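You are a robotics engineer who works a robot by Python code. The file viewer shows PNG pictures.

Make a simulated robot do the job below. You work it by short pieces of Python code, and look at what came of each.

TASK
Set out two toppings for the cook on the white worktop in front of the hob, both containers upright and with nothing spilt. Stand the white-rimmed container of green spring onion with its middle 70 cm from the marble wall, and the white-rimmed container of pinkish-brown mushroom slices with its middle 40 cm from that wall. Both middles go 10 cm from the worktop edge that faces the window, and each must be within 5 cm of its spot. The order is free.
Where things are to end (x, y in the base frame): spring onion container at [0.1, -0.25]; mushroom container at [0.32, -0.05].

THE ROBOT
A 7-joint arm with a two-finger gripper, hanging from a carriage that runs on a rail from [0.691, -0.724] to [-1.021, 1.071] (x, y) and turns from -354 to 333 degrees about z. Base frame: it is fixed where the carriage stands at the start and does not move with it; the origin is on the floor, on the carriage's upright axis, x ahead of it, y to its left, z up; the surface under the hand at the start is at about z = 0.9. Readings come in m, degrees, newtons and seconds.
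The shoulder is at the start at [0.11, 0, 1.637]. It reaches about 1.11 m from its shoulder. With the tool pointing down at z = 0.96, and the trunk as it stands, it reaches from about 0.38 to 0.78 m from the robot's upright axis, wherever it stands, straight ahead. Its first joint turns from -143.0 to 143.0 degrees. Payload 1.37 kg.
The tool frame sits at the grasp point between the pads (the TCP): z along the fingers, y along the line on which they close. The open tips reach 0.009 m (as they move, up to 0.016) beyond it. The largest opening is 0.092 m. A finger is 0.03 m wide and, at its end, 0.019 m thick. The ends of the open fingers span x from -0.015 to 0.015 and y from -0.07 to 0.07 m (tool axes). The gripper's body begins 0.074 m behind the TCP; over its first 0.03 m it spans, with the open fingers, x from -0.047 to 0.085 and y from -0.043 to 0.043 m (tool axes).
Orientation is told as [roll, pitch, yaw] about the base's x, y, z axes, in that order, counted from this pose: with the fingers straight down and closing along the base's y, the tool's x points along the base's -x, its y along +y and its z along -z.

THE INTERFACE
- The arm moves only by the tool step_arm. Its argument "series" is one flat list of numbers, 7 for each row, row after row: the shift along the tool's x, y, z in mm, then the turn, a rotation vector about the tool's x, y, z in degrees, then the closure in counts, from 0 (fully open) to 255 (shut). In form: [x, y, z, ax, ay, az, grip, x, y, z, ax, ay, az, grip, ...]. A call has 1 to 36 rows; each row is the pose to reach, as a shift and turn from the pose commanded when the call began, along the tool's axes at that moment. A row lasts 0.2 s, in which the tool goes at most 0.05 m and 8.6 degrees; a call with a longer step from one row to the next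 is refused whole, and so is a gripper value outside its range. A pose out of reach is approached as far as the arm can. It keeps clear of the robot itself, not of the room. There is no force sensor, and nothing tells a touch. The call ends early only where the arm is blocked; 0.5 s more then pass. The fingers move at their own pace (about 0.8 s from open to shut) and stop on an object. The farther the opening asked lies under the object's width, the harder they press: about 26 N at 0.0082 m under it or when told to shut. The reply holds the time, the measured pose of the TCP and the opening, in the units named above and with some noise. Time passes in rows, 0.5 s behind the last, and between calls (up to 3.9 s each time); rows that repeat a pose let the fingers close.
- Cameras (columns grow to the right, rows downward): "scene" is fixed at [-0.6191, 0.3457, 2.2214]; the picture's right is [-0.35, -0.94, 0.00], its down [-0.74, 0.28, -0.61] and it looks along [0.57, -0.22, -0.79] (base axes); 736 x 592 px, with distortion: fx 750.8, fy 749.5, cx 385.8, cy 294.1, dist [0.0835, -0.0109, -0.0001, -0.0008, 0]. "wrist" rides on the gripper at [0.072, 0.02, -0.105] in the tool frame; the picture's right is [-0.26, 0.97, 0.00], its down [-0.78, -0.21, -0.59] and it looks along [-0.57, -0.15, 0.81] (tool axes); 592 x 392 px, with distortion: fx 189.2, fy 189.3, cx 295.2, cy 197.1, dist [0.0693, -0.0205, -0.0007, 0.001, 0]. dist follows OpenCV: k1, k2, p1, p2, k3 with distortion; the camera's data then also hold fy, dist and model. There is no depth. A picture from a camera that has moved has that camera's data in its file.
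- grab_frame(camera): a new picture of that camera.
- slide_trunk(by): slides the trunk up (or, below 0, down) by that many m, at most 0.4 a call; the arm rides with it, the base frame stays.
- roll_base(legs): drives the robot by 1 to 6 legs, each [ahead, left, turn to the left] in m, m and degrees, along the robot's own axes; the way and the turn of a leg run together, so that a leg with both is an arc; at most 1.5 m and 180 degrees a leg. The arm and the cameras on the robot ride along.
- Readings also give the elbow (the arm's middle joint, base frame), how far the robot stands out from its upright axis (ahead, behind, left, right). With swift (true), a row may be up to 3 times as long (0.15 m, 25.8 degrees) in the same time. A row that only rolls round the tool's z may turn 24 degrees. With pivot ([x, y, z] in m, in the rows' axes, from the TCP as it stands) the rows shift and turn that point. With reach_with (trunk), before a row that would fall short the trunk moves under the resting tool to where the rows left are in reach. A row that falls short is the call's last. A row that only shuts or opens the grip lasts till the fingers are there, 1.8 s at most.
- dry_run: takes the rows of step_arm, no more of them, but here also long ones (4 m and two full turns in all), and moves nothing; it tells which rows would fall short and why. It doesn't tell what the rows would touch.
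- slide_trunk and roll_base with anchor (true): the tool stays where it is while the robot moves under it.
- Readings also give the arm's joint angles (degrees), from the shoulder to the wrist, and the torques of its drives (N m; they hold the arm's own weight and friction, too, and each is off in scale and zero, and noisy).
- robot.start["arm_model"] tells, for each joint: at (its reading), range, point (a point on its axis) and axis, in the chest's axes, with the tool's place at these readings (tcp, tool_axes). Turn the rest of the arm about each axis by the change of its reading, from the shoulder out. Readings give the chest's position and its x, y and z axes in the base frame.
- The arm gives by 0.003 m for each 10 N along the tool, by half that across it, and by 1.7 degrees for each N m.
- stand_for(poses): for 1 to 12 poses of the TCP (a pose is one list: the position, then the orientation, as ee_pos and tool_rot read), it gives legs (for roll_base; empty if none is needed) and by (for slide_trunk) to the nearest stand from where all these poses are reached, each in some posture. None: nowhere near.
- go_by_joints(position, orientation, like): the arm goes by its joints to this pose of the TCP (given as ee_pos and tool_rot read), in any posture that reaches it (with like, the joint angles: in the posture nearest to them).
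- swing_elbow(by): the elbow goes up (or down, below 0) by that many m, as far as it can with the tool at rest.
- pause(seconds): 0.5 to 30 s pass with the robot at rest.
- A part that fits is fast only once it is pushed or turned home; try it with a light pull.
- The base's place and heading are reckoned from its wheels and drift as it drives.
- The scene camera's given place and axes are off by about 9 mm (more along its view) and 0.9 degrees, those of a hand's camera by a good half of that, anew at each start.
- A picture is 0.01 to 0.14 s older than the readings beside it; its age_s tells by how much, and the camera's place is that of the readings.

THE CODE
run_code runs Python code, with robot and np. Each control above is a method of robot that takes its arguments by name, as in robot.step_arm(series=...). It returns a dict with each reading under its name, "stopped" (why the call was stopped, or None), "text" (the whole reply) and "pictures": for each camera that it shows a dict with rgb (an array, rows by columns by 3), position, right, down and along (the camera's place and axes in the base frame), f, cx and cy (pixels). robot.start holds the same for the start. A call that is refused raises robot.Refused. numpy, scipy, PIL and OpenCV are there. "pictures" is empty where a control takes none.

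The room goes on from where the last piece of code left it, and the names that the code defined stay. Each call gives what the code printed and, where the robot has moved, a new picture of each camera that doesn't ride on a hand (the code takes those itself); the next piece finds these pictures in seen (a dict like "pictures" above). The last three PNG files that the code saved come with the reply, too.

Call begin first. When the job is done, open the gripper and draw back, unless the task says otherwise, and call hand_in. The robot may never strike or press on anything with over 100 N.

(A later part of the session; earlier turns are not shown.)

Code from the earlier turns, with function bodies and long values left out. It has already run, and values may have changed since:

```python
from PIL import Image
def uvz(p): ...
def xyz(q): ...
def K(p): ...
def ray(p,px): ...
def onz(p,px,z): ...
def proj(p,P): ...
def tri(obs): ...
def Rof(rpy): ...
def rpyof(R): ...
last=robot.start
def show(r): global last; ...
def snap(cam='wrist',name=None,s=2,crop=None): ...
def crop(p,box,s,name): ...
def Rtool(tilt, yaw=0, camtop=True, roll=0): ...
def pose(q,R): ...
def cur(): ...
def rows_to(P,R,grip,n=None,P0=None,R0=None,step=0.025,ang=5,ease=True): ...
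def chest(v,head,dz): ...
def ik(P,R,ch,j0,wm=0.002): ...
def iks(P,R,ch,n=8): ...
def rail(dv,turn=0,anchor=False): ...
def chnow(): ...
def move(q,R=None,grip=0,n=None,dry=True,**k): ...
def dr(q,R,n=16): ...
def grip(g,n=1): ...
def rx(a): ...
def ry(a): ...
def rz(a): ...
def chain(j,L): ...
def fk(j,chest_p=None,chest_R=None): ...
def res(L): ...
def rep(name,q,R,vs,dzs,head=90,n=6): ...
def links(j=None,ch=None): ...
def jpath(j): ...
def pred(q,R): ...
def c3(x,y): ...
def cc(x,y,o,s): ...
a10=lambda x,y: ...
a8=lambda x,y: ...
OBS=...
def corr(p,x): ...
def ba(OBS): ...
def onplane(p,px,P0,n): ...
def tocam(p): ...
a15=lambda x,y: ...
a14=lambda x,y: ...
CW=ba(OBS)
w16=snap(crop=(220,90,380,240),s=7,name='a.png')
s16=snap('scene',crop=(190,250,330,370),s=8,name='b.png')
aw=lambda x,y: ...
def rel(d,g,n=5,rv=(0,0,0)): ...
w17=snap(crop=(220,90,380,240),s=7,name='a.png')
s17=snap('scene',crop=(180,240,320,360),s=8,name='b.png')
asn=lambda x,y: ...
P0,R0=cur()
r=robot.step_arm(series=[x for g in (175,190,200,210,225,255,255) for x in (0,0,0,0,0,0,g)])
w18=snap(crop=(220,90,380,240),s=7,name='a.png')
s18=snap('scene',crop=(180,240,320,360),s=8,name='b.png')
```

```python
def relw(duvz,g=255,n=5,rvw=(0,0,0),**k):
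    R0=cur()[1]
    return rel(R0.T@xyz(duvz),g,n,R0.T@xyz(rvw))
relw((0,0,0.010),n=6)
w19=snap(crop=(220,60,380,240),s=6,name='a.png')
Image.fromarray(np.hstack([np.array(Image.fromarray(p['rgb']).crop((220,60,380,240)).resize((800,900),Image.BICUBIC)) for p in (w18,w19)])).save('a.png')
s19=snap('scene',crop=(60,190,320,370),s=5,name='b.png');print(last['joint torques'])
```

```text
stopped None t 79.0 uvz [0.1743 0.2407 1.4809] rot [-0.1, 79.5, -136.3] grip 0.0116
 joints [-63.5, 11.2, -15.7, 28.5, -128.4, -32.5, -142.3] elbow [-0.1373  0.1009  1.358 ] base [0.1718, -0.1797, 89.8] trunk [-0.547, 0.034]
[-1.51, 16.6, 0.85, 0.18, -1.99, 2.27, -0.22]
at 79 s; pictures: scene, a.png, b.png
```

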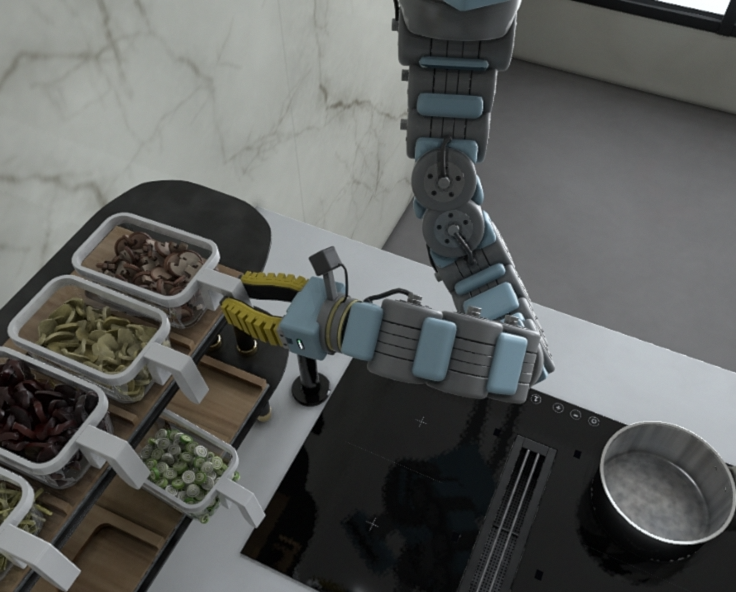

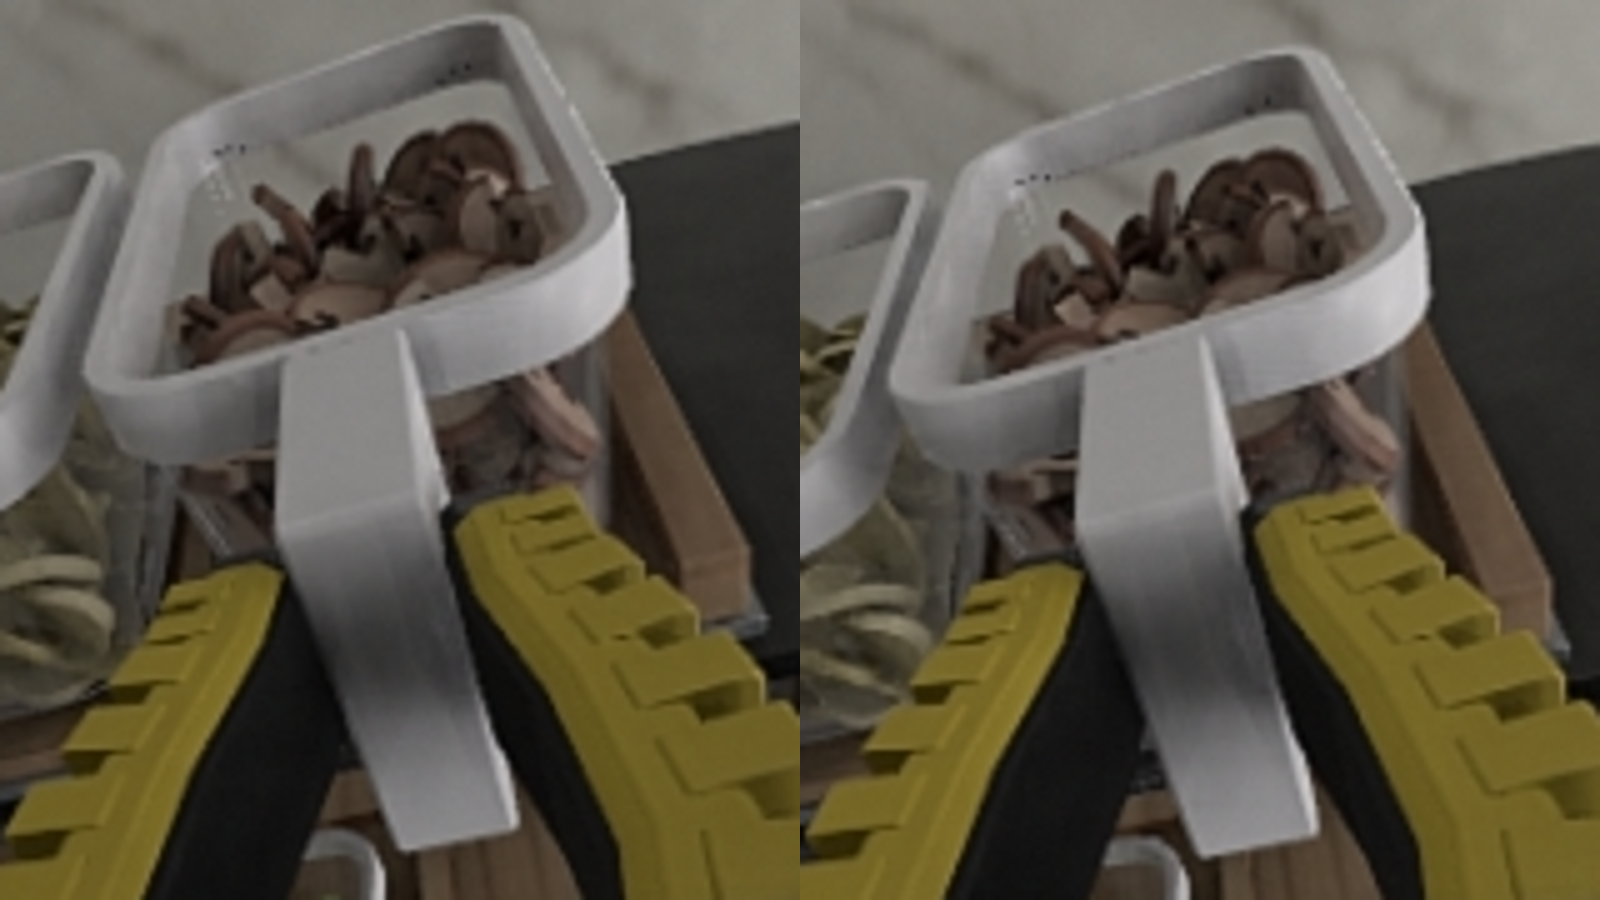

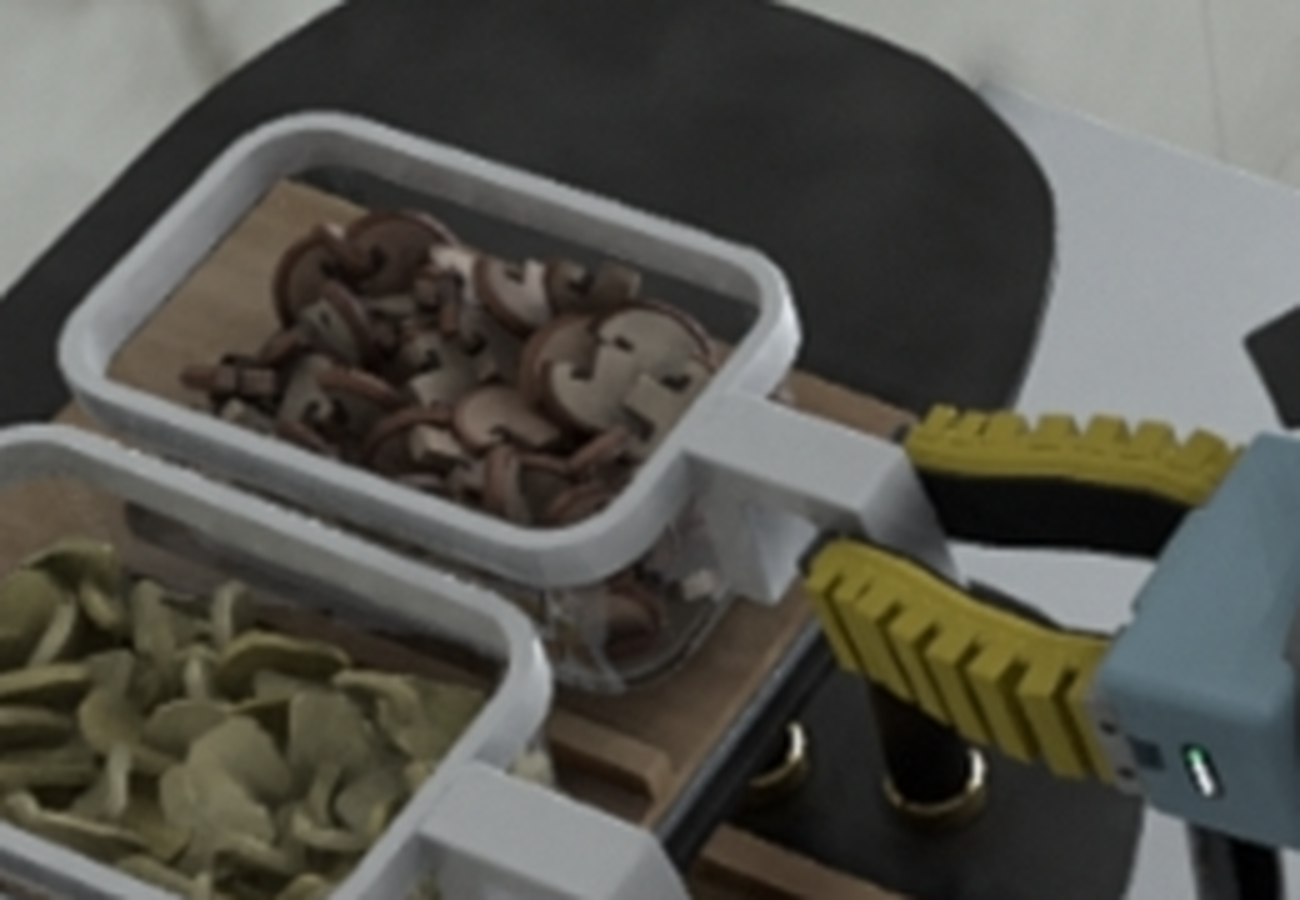

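```python
def side(ps,box=(220,60,380,240),s=4,name='a.png'):
    Image.fromarray(np.hstack([np.array(Image.fromarray(p['rgb']).crop(box).resize(((box[2]-box[0])*s,(box[3]-box[1])*s),Image.BICUBIC)) for p in ps])).save(name)
def wp(): return robot.grab_frame(camera='wrist')['pictures']['wrist']
def sp(): return robot.grab_frame(camera='scene')['pictures']['scene']
relw((0,0,0.010),n=6)
w20=wp();s20=sp()
side([w18,w19,w20]);side([s18,s19,s20],(60,190,260,350),3,'b.png');print(last['joint torques'])
```

```text
stopped None t 80.5 uvz [0.1757 0.2404 1.4914] rot [-0.1, 79.6, -136.3] grip 0.0116
 joints [-63.4, 11.7, -15.8, 28.5, -129.0, -32.4, -143.7] elbow [-0.136  0.104  1.362] base [0.1718, -0.1797, 89.8] trunk [-0.547, 0.034]
[-1.92, 16.62, 0.84, 0.53, -1.94, 2.42, -0.13]
at 81 s; pictures: scene, a.png, b.png
```

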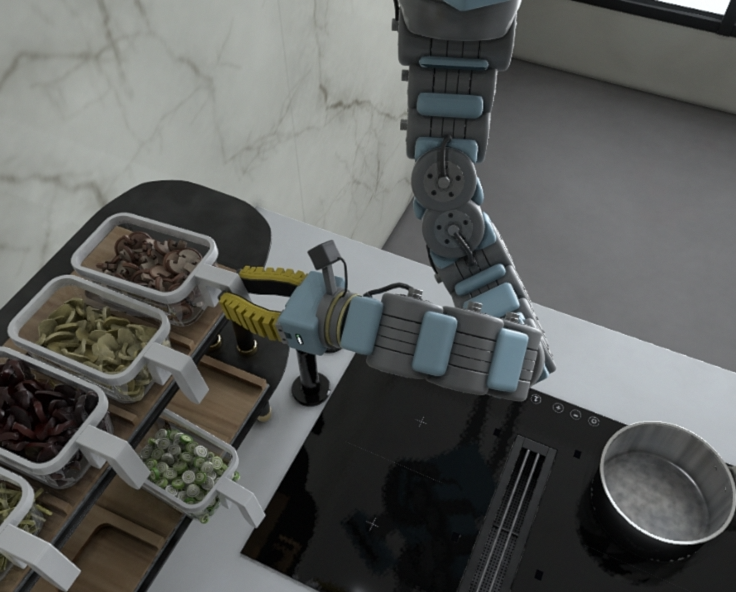

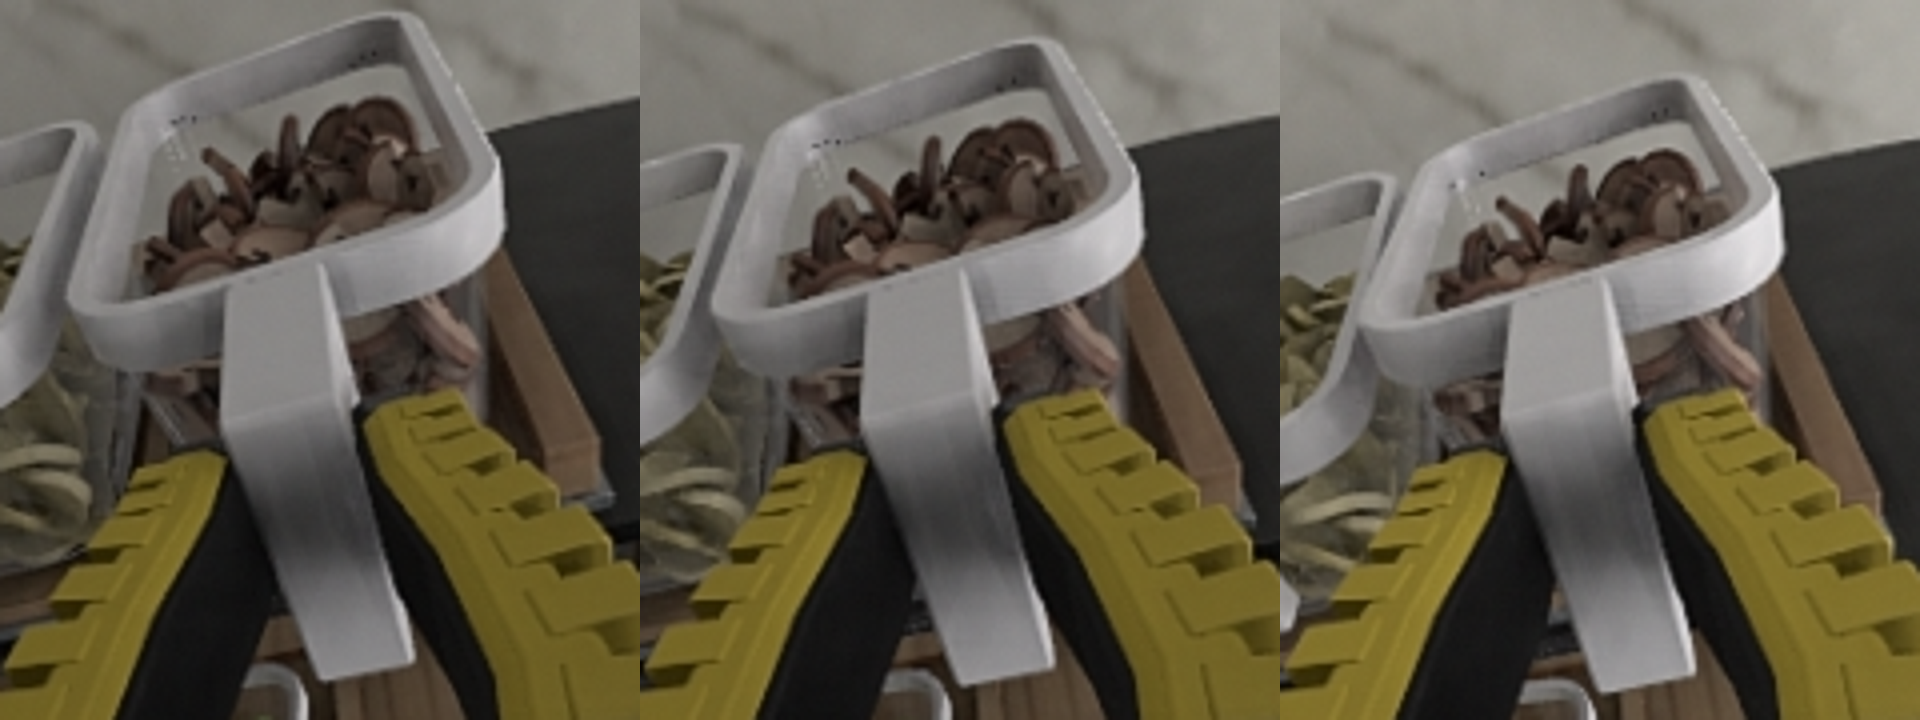

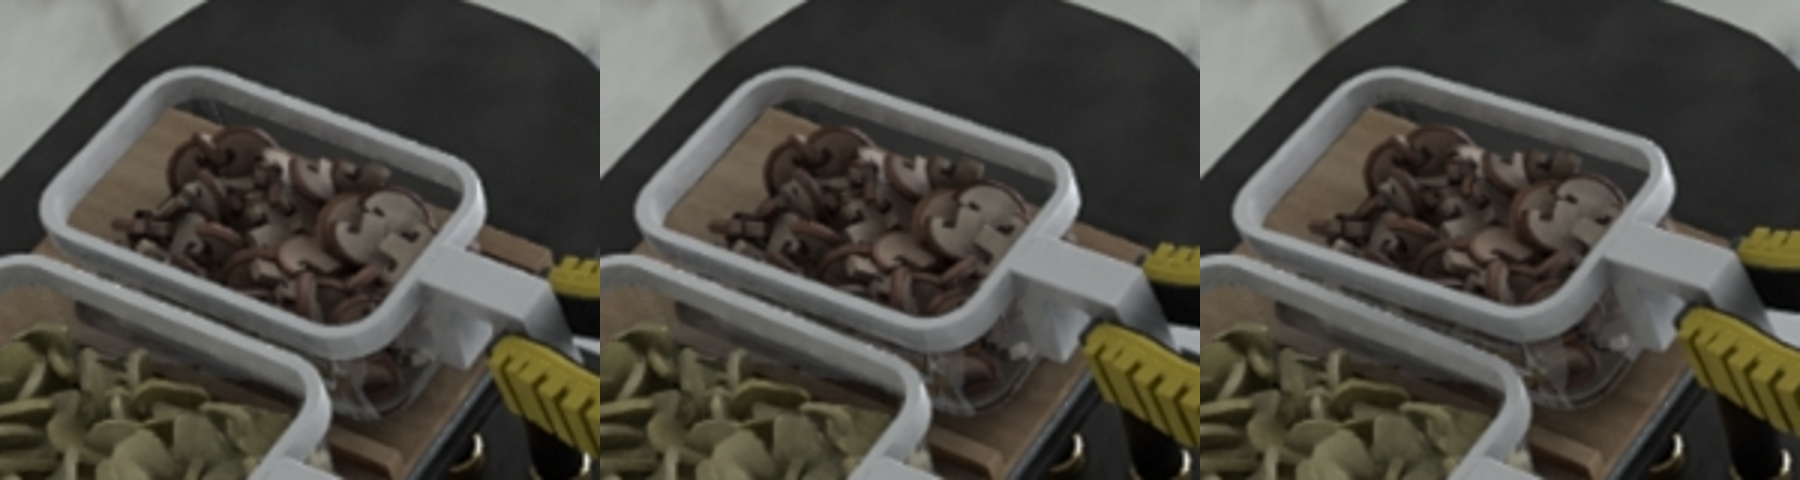

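```python
relw((0,0,-0.0195),n=10);print(last['joint torques'])
w21=wp();s21=sp()
r=robot.step_arm(series=[x for g in (225,205,190,175,160,160) for x in (0,0,0,0,0,0,g)]);show(r);print(last['joint torques'])
w22=wp();s22=sp()
side([w17,w21,w22]);side([s17,s21,s22],(60,190,290,350),3,'b.png')
```

```text
stopped None t 82.8 uvz [0.1762 0.24   1.4722] rot [-0.2, 80.5, -136.4] grip 0.0119
 joints [-63.7, 10.6, -15.3, 28.5, -127.9, -32.5, -140.9] elbow [-0.1306  0.0954  1.3458] base [0.1718, -0.1797, 89.8] trunk [-0.547, 0.034]
[-1.38, 13.86, -0.4, 1.12, -1.36, 0.39, -0.3]
stopped None t 84.6 uvz [0.1763 0.2395 1.4713] rot [-1.2, 80.1, -137.3] grip 0.0357
 joints [-63.6, 10.7, -15.4, 28.5, -127.8, -32.6, -140.9] elbow [-0.1317  0.0959  1.3447] base [0.1718, -0.1797, 89.8] trunk [-0.547, 0.034]
[-1.09, 14.67, -0.19, 0.34, -1.63, 0.92, -0.21]
at 85 s; pictures: scene, a.png
```

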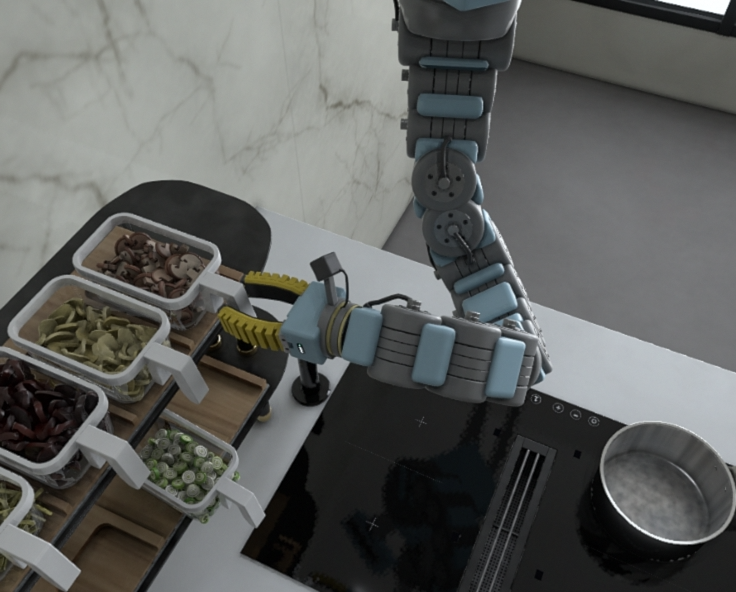

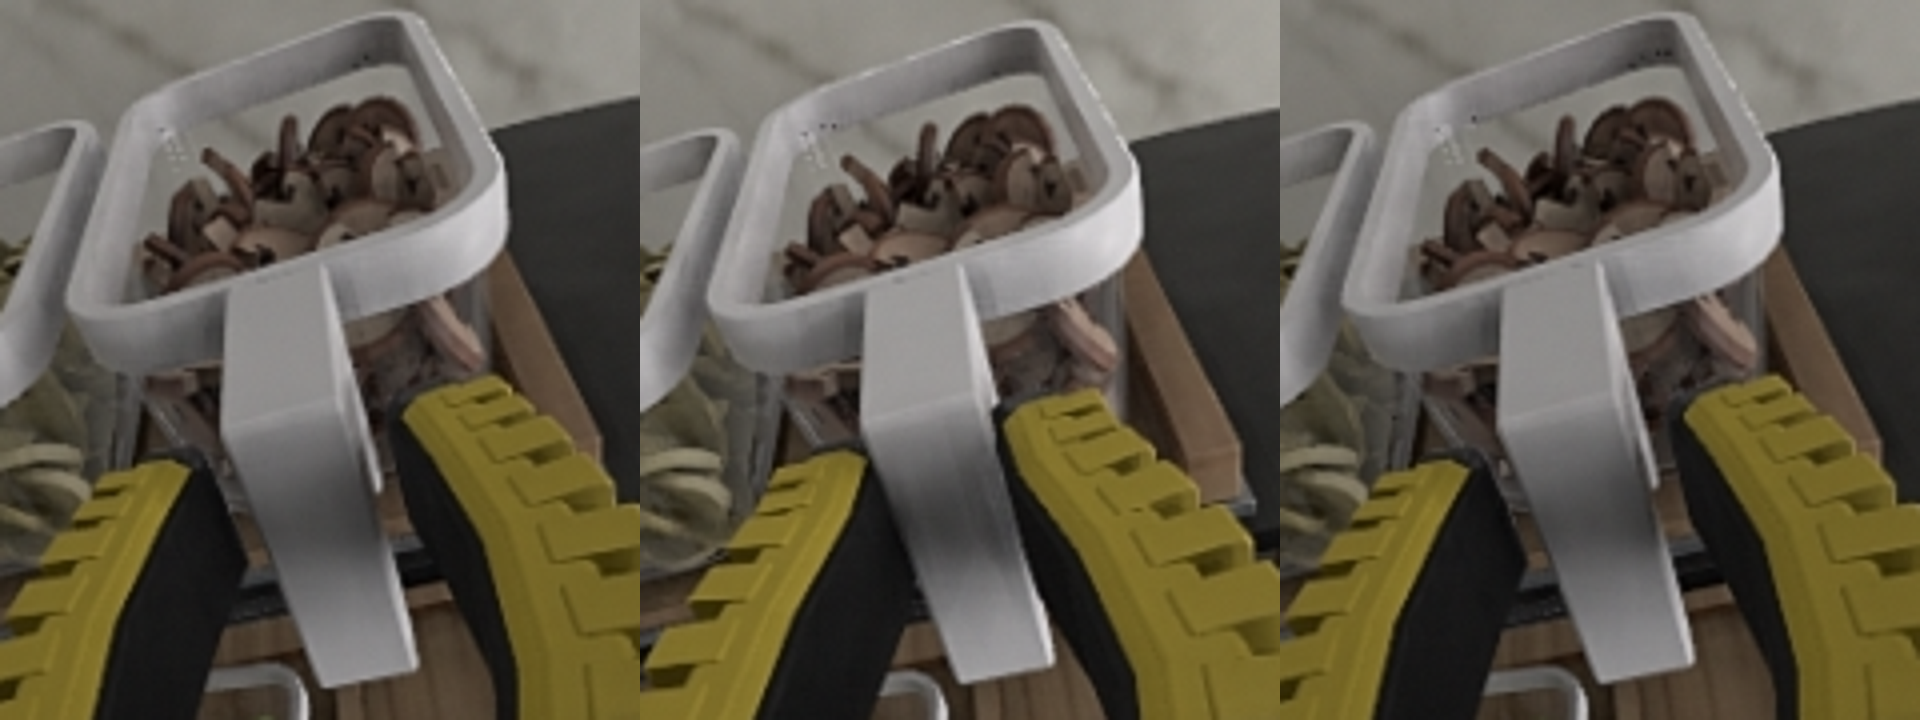

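```python
relw((0.019,0.001,-0.009),g=160,n=6,rvw=(0,-6,0))
w23=wp();s23=sp()
r=robot.step_arm(series=[x for g in (175,190,200,200) for x in (0,0,0,0,0,0,g)]);show(r)
w24=wp();s24=sp()
side([w23,w24],(240,110,360,240),7);side([s23,s24],(170,250,290,350),7,'b.png')
```

```text
stopped None t 90.4 uvz [0.1942 0.2413 1.4621] rot [1.0, 85.6, -135.3] grip 0.0357
 joints [-62.1, 9.2, -13.8, 28.5, -126.2, -31.5, -137.8] elbow [-0.109   0.0913  1.3187] base [0.1718, -0.1797, 89.8] trunk [-0.547, 0.034]
stopped None t 91.8 uvz [0.1941 0.2413 1.4621] rot [1.0, 85.6, -135.3] grip 0.0211
 joints [-62.1, 9.2, -13.8, 28.5, -126.2, -31.5, -137.8] elbow [-0.109   0.0913  1.3187] base [0.1718, -0.1797, 89.8] trunk [-0.547, 0.034]
at 92 s; pictures: scene, a.png, b.png
```

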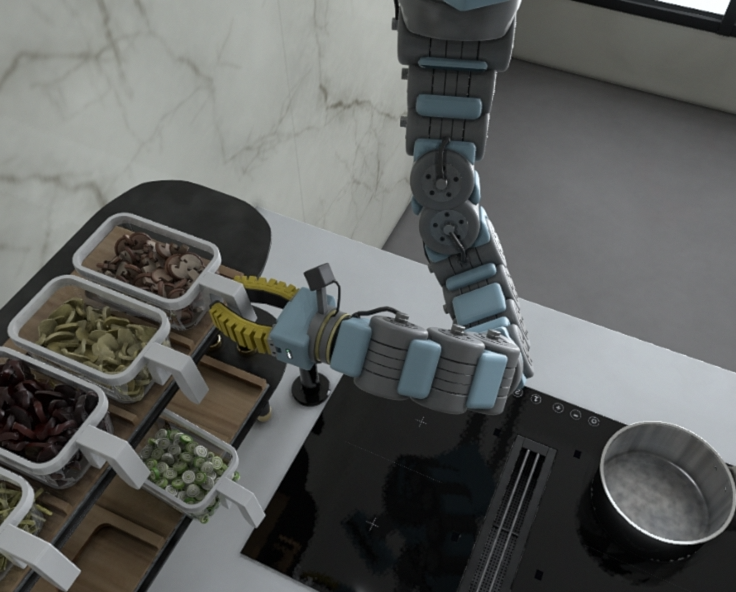

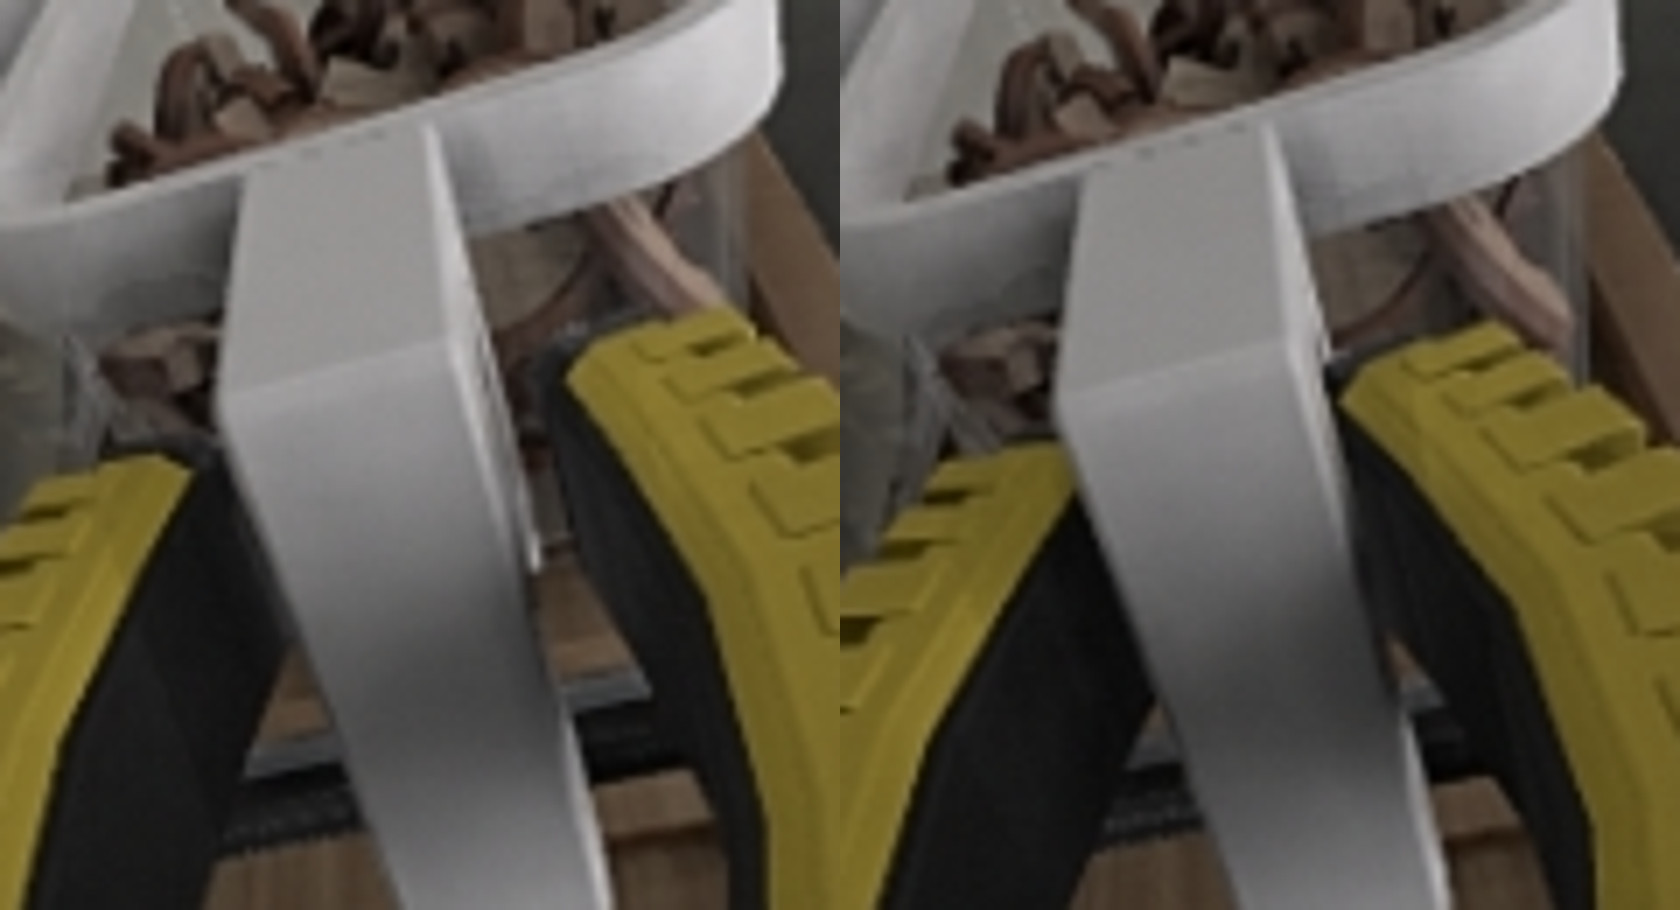

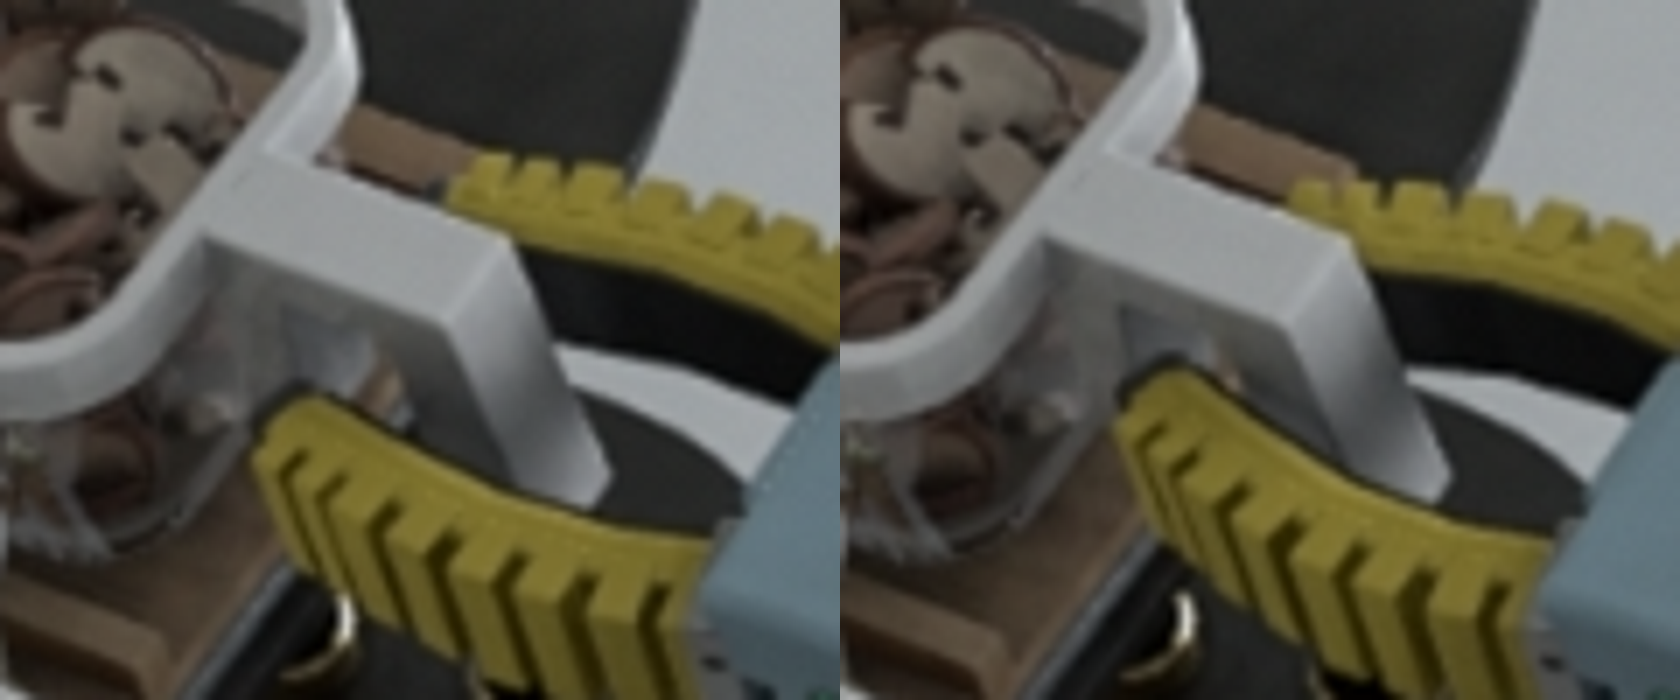

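```python
r=robot.step_arm(series=[x for g in (210,220,220) for x in (0,0,0,0,0,0,g)]);show(r)
w25=wp();s25=sp()
r=robot.step_arm(series=[x for g in (232,244,255,255) for x in (0,0,0,0,0,0,g)]);show(r)
w26=wp();s26=sp()
side([w25,w26],(240,110,360,240),7);side([s25,s26],(170,250,290,350),7,'b.png')
```

```text
stopped None t 95.8 uvz [0.1947 0.2413 1.462 ] rot [1.2, 85.7, -135.1] grip 0.0189
 joints [-62.1, 9.1, -13.8, 28.5, -126.2, -31.4, -137.8] elbow [-0.109   0.0913  1.3187] base [0.1718, -0.1797, 89.8] trunk [-0.547, 0.034]
stopped None t 96.8 uvz [0.1943 0.2418 1.4623] rot [1.1, 85.7, -135.1] grip 0.02
 joints [-62.0, 9.1, -13.8, 28.5, -126.2, -31.4, -137.8] elbow [-0.1073  0.0909  1.3173] base [0.1718, -0.1797, 89.8] trunk [-0.547, 0.034]
at 97 s; pictures: scene, a.png, b.png
```

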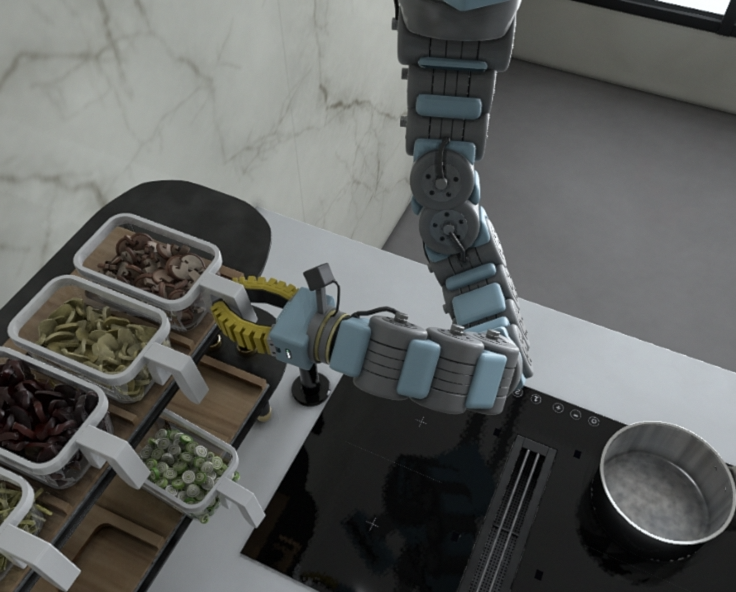

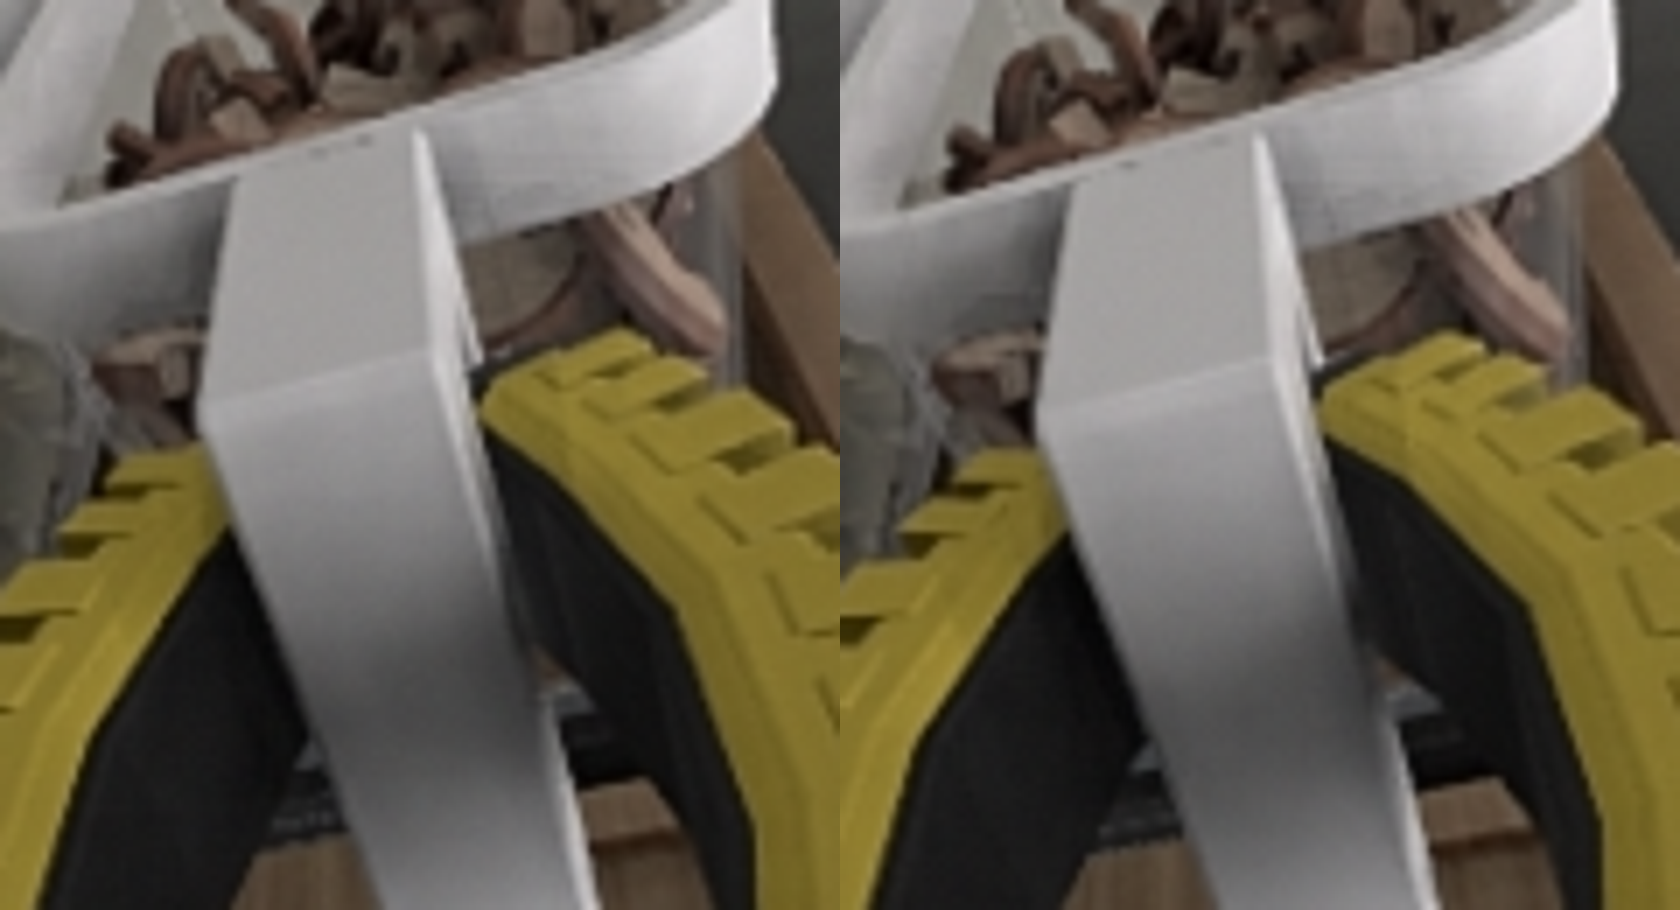

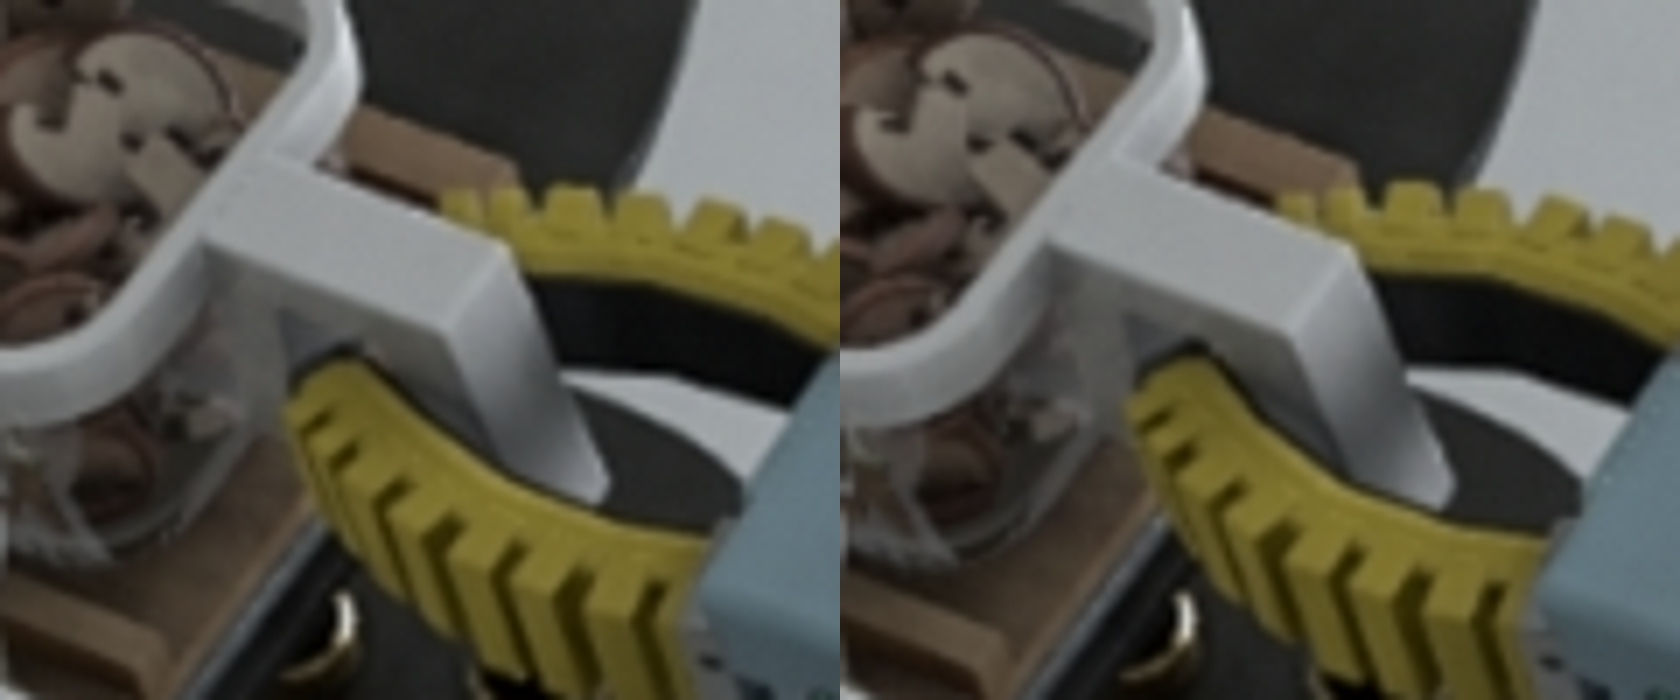

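```python
relw((0,0,0.010),n=6);print(last['joint torques'])
w27=wp();s27=sp()
relw((0,0,0.010),n=6);print(last['joint torques'])
w28=wp();s28=sp()
side([w26,w27,w28],(220,40,380,240));side([s26,s27,s28],(60,190,260,350),3,'b.png')
```

```text
stopped None t 98.3 uvz [0.1958 0.2422 1.4739] rot [-1.1, 86.0, -137.5] grip 0.0072
 joints [-62.1, 9.5, -13.7, 28.6, -126.6, -31.3, -139.0] elbow [-0.1099  0.0932  1.3262] base [0.1718, -0.1797, 89.8] trunk [-0.547, 0.034]
[-0.72, 15.56, 0.69, 0.74, -1.81, 1.79, -0.18]
stopped None t 100.3 uvz [0.1953 0.2417 1.4828] rot [0.0, 85.7, -136.3] grip 0.0067
 joints [-62.0, 10.0, -13.9, 28.7, -127.1, -31.2, -140.5] elbow [-0.1121  0.1001  1.3301] base [0.1718, -0.1797, 89.8] trunk [-0.547, 0.034]
[-1.94, 17.76, 1.3, 0.75, -2.15, 2.56, -0.18]
at 100 s; pictures: scene, a.png, b.png
```

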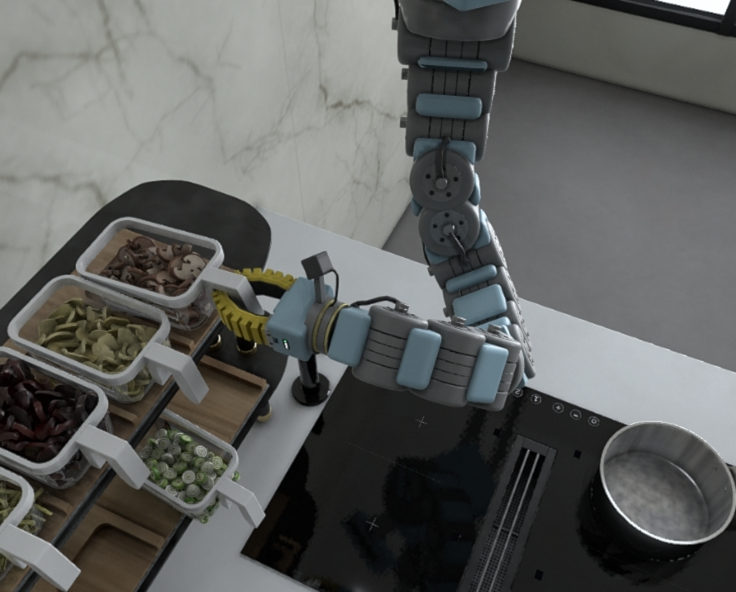

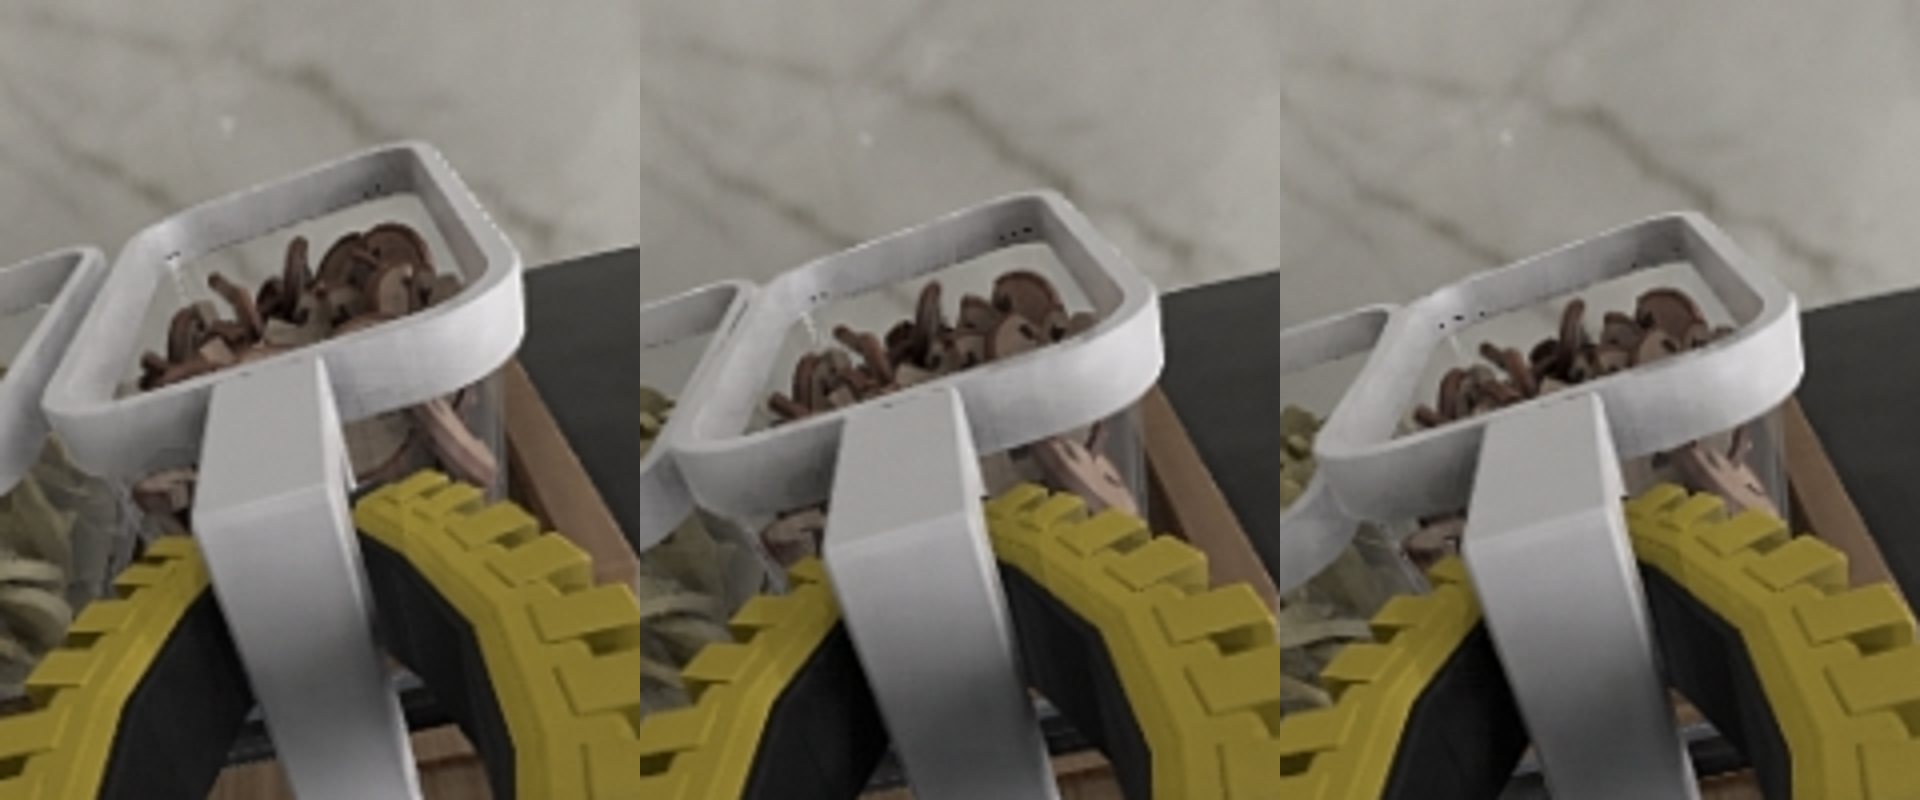

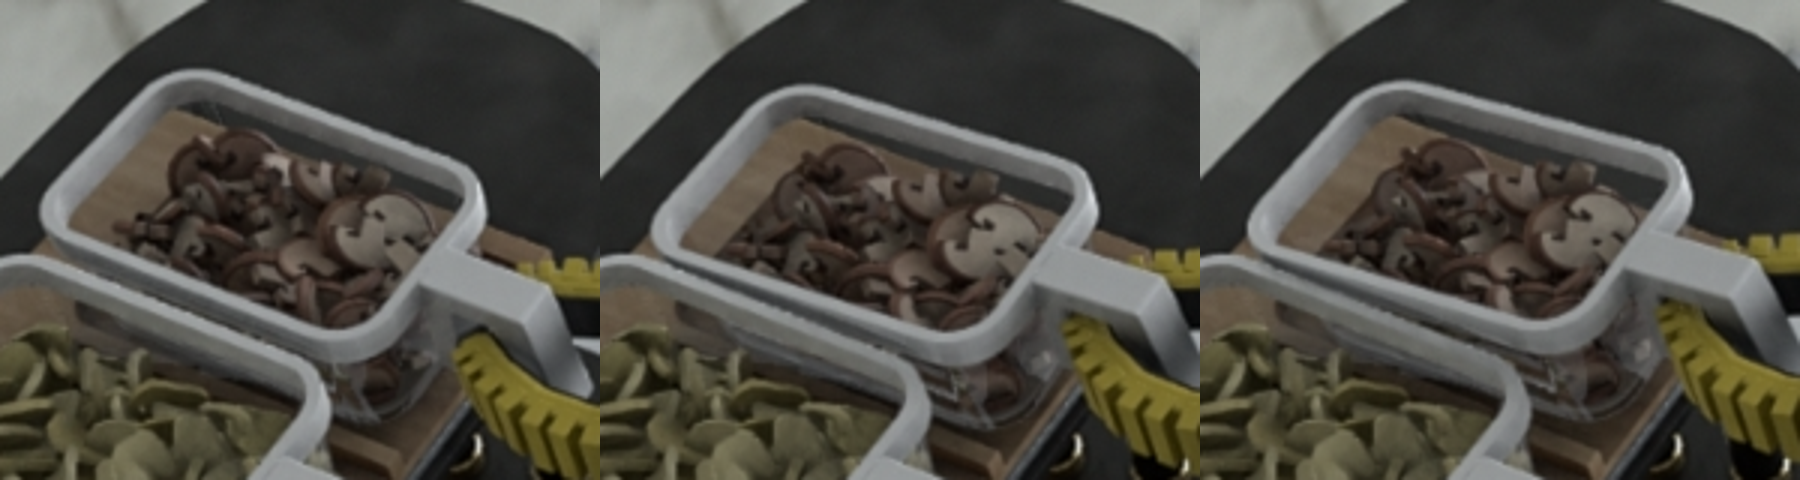

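```python
relw((0,0,0.010),n=6);print(last['joint torques'])
w29=wp();s29=sp()
side([w27,w28,w29],(220,40,380,240));side([s27,s28,s29],(60,190,260,350),3,'b.png')
```

```text
stopped None t 101.6 uvz [0.1951 0.2414 1.4913] rot [-0.8, 85.7, -137.2] grip 0.0067
 joints [-62.0, 10.3, -14.0, 28.8, -127.5, -30.9, -141.9] elbow [-0.1138  0.1022  1.3374] base [0.1718, -0.1797, 89.8] trunk [-0.547, 0.034]
[-0.97, 16.85, 1.31, 0.49, -2.12, 2.41, -0.27]
at 102 s; pictures: scene, a.png, b.png
```

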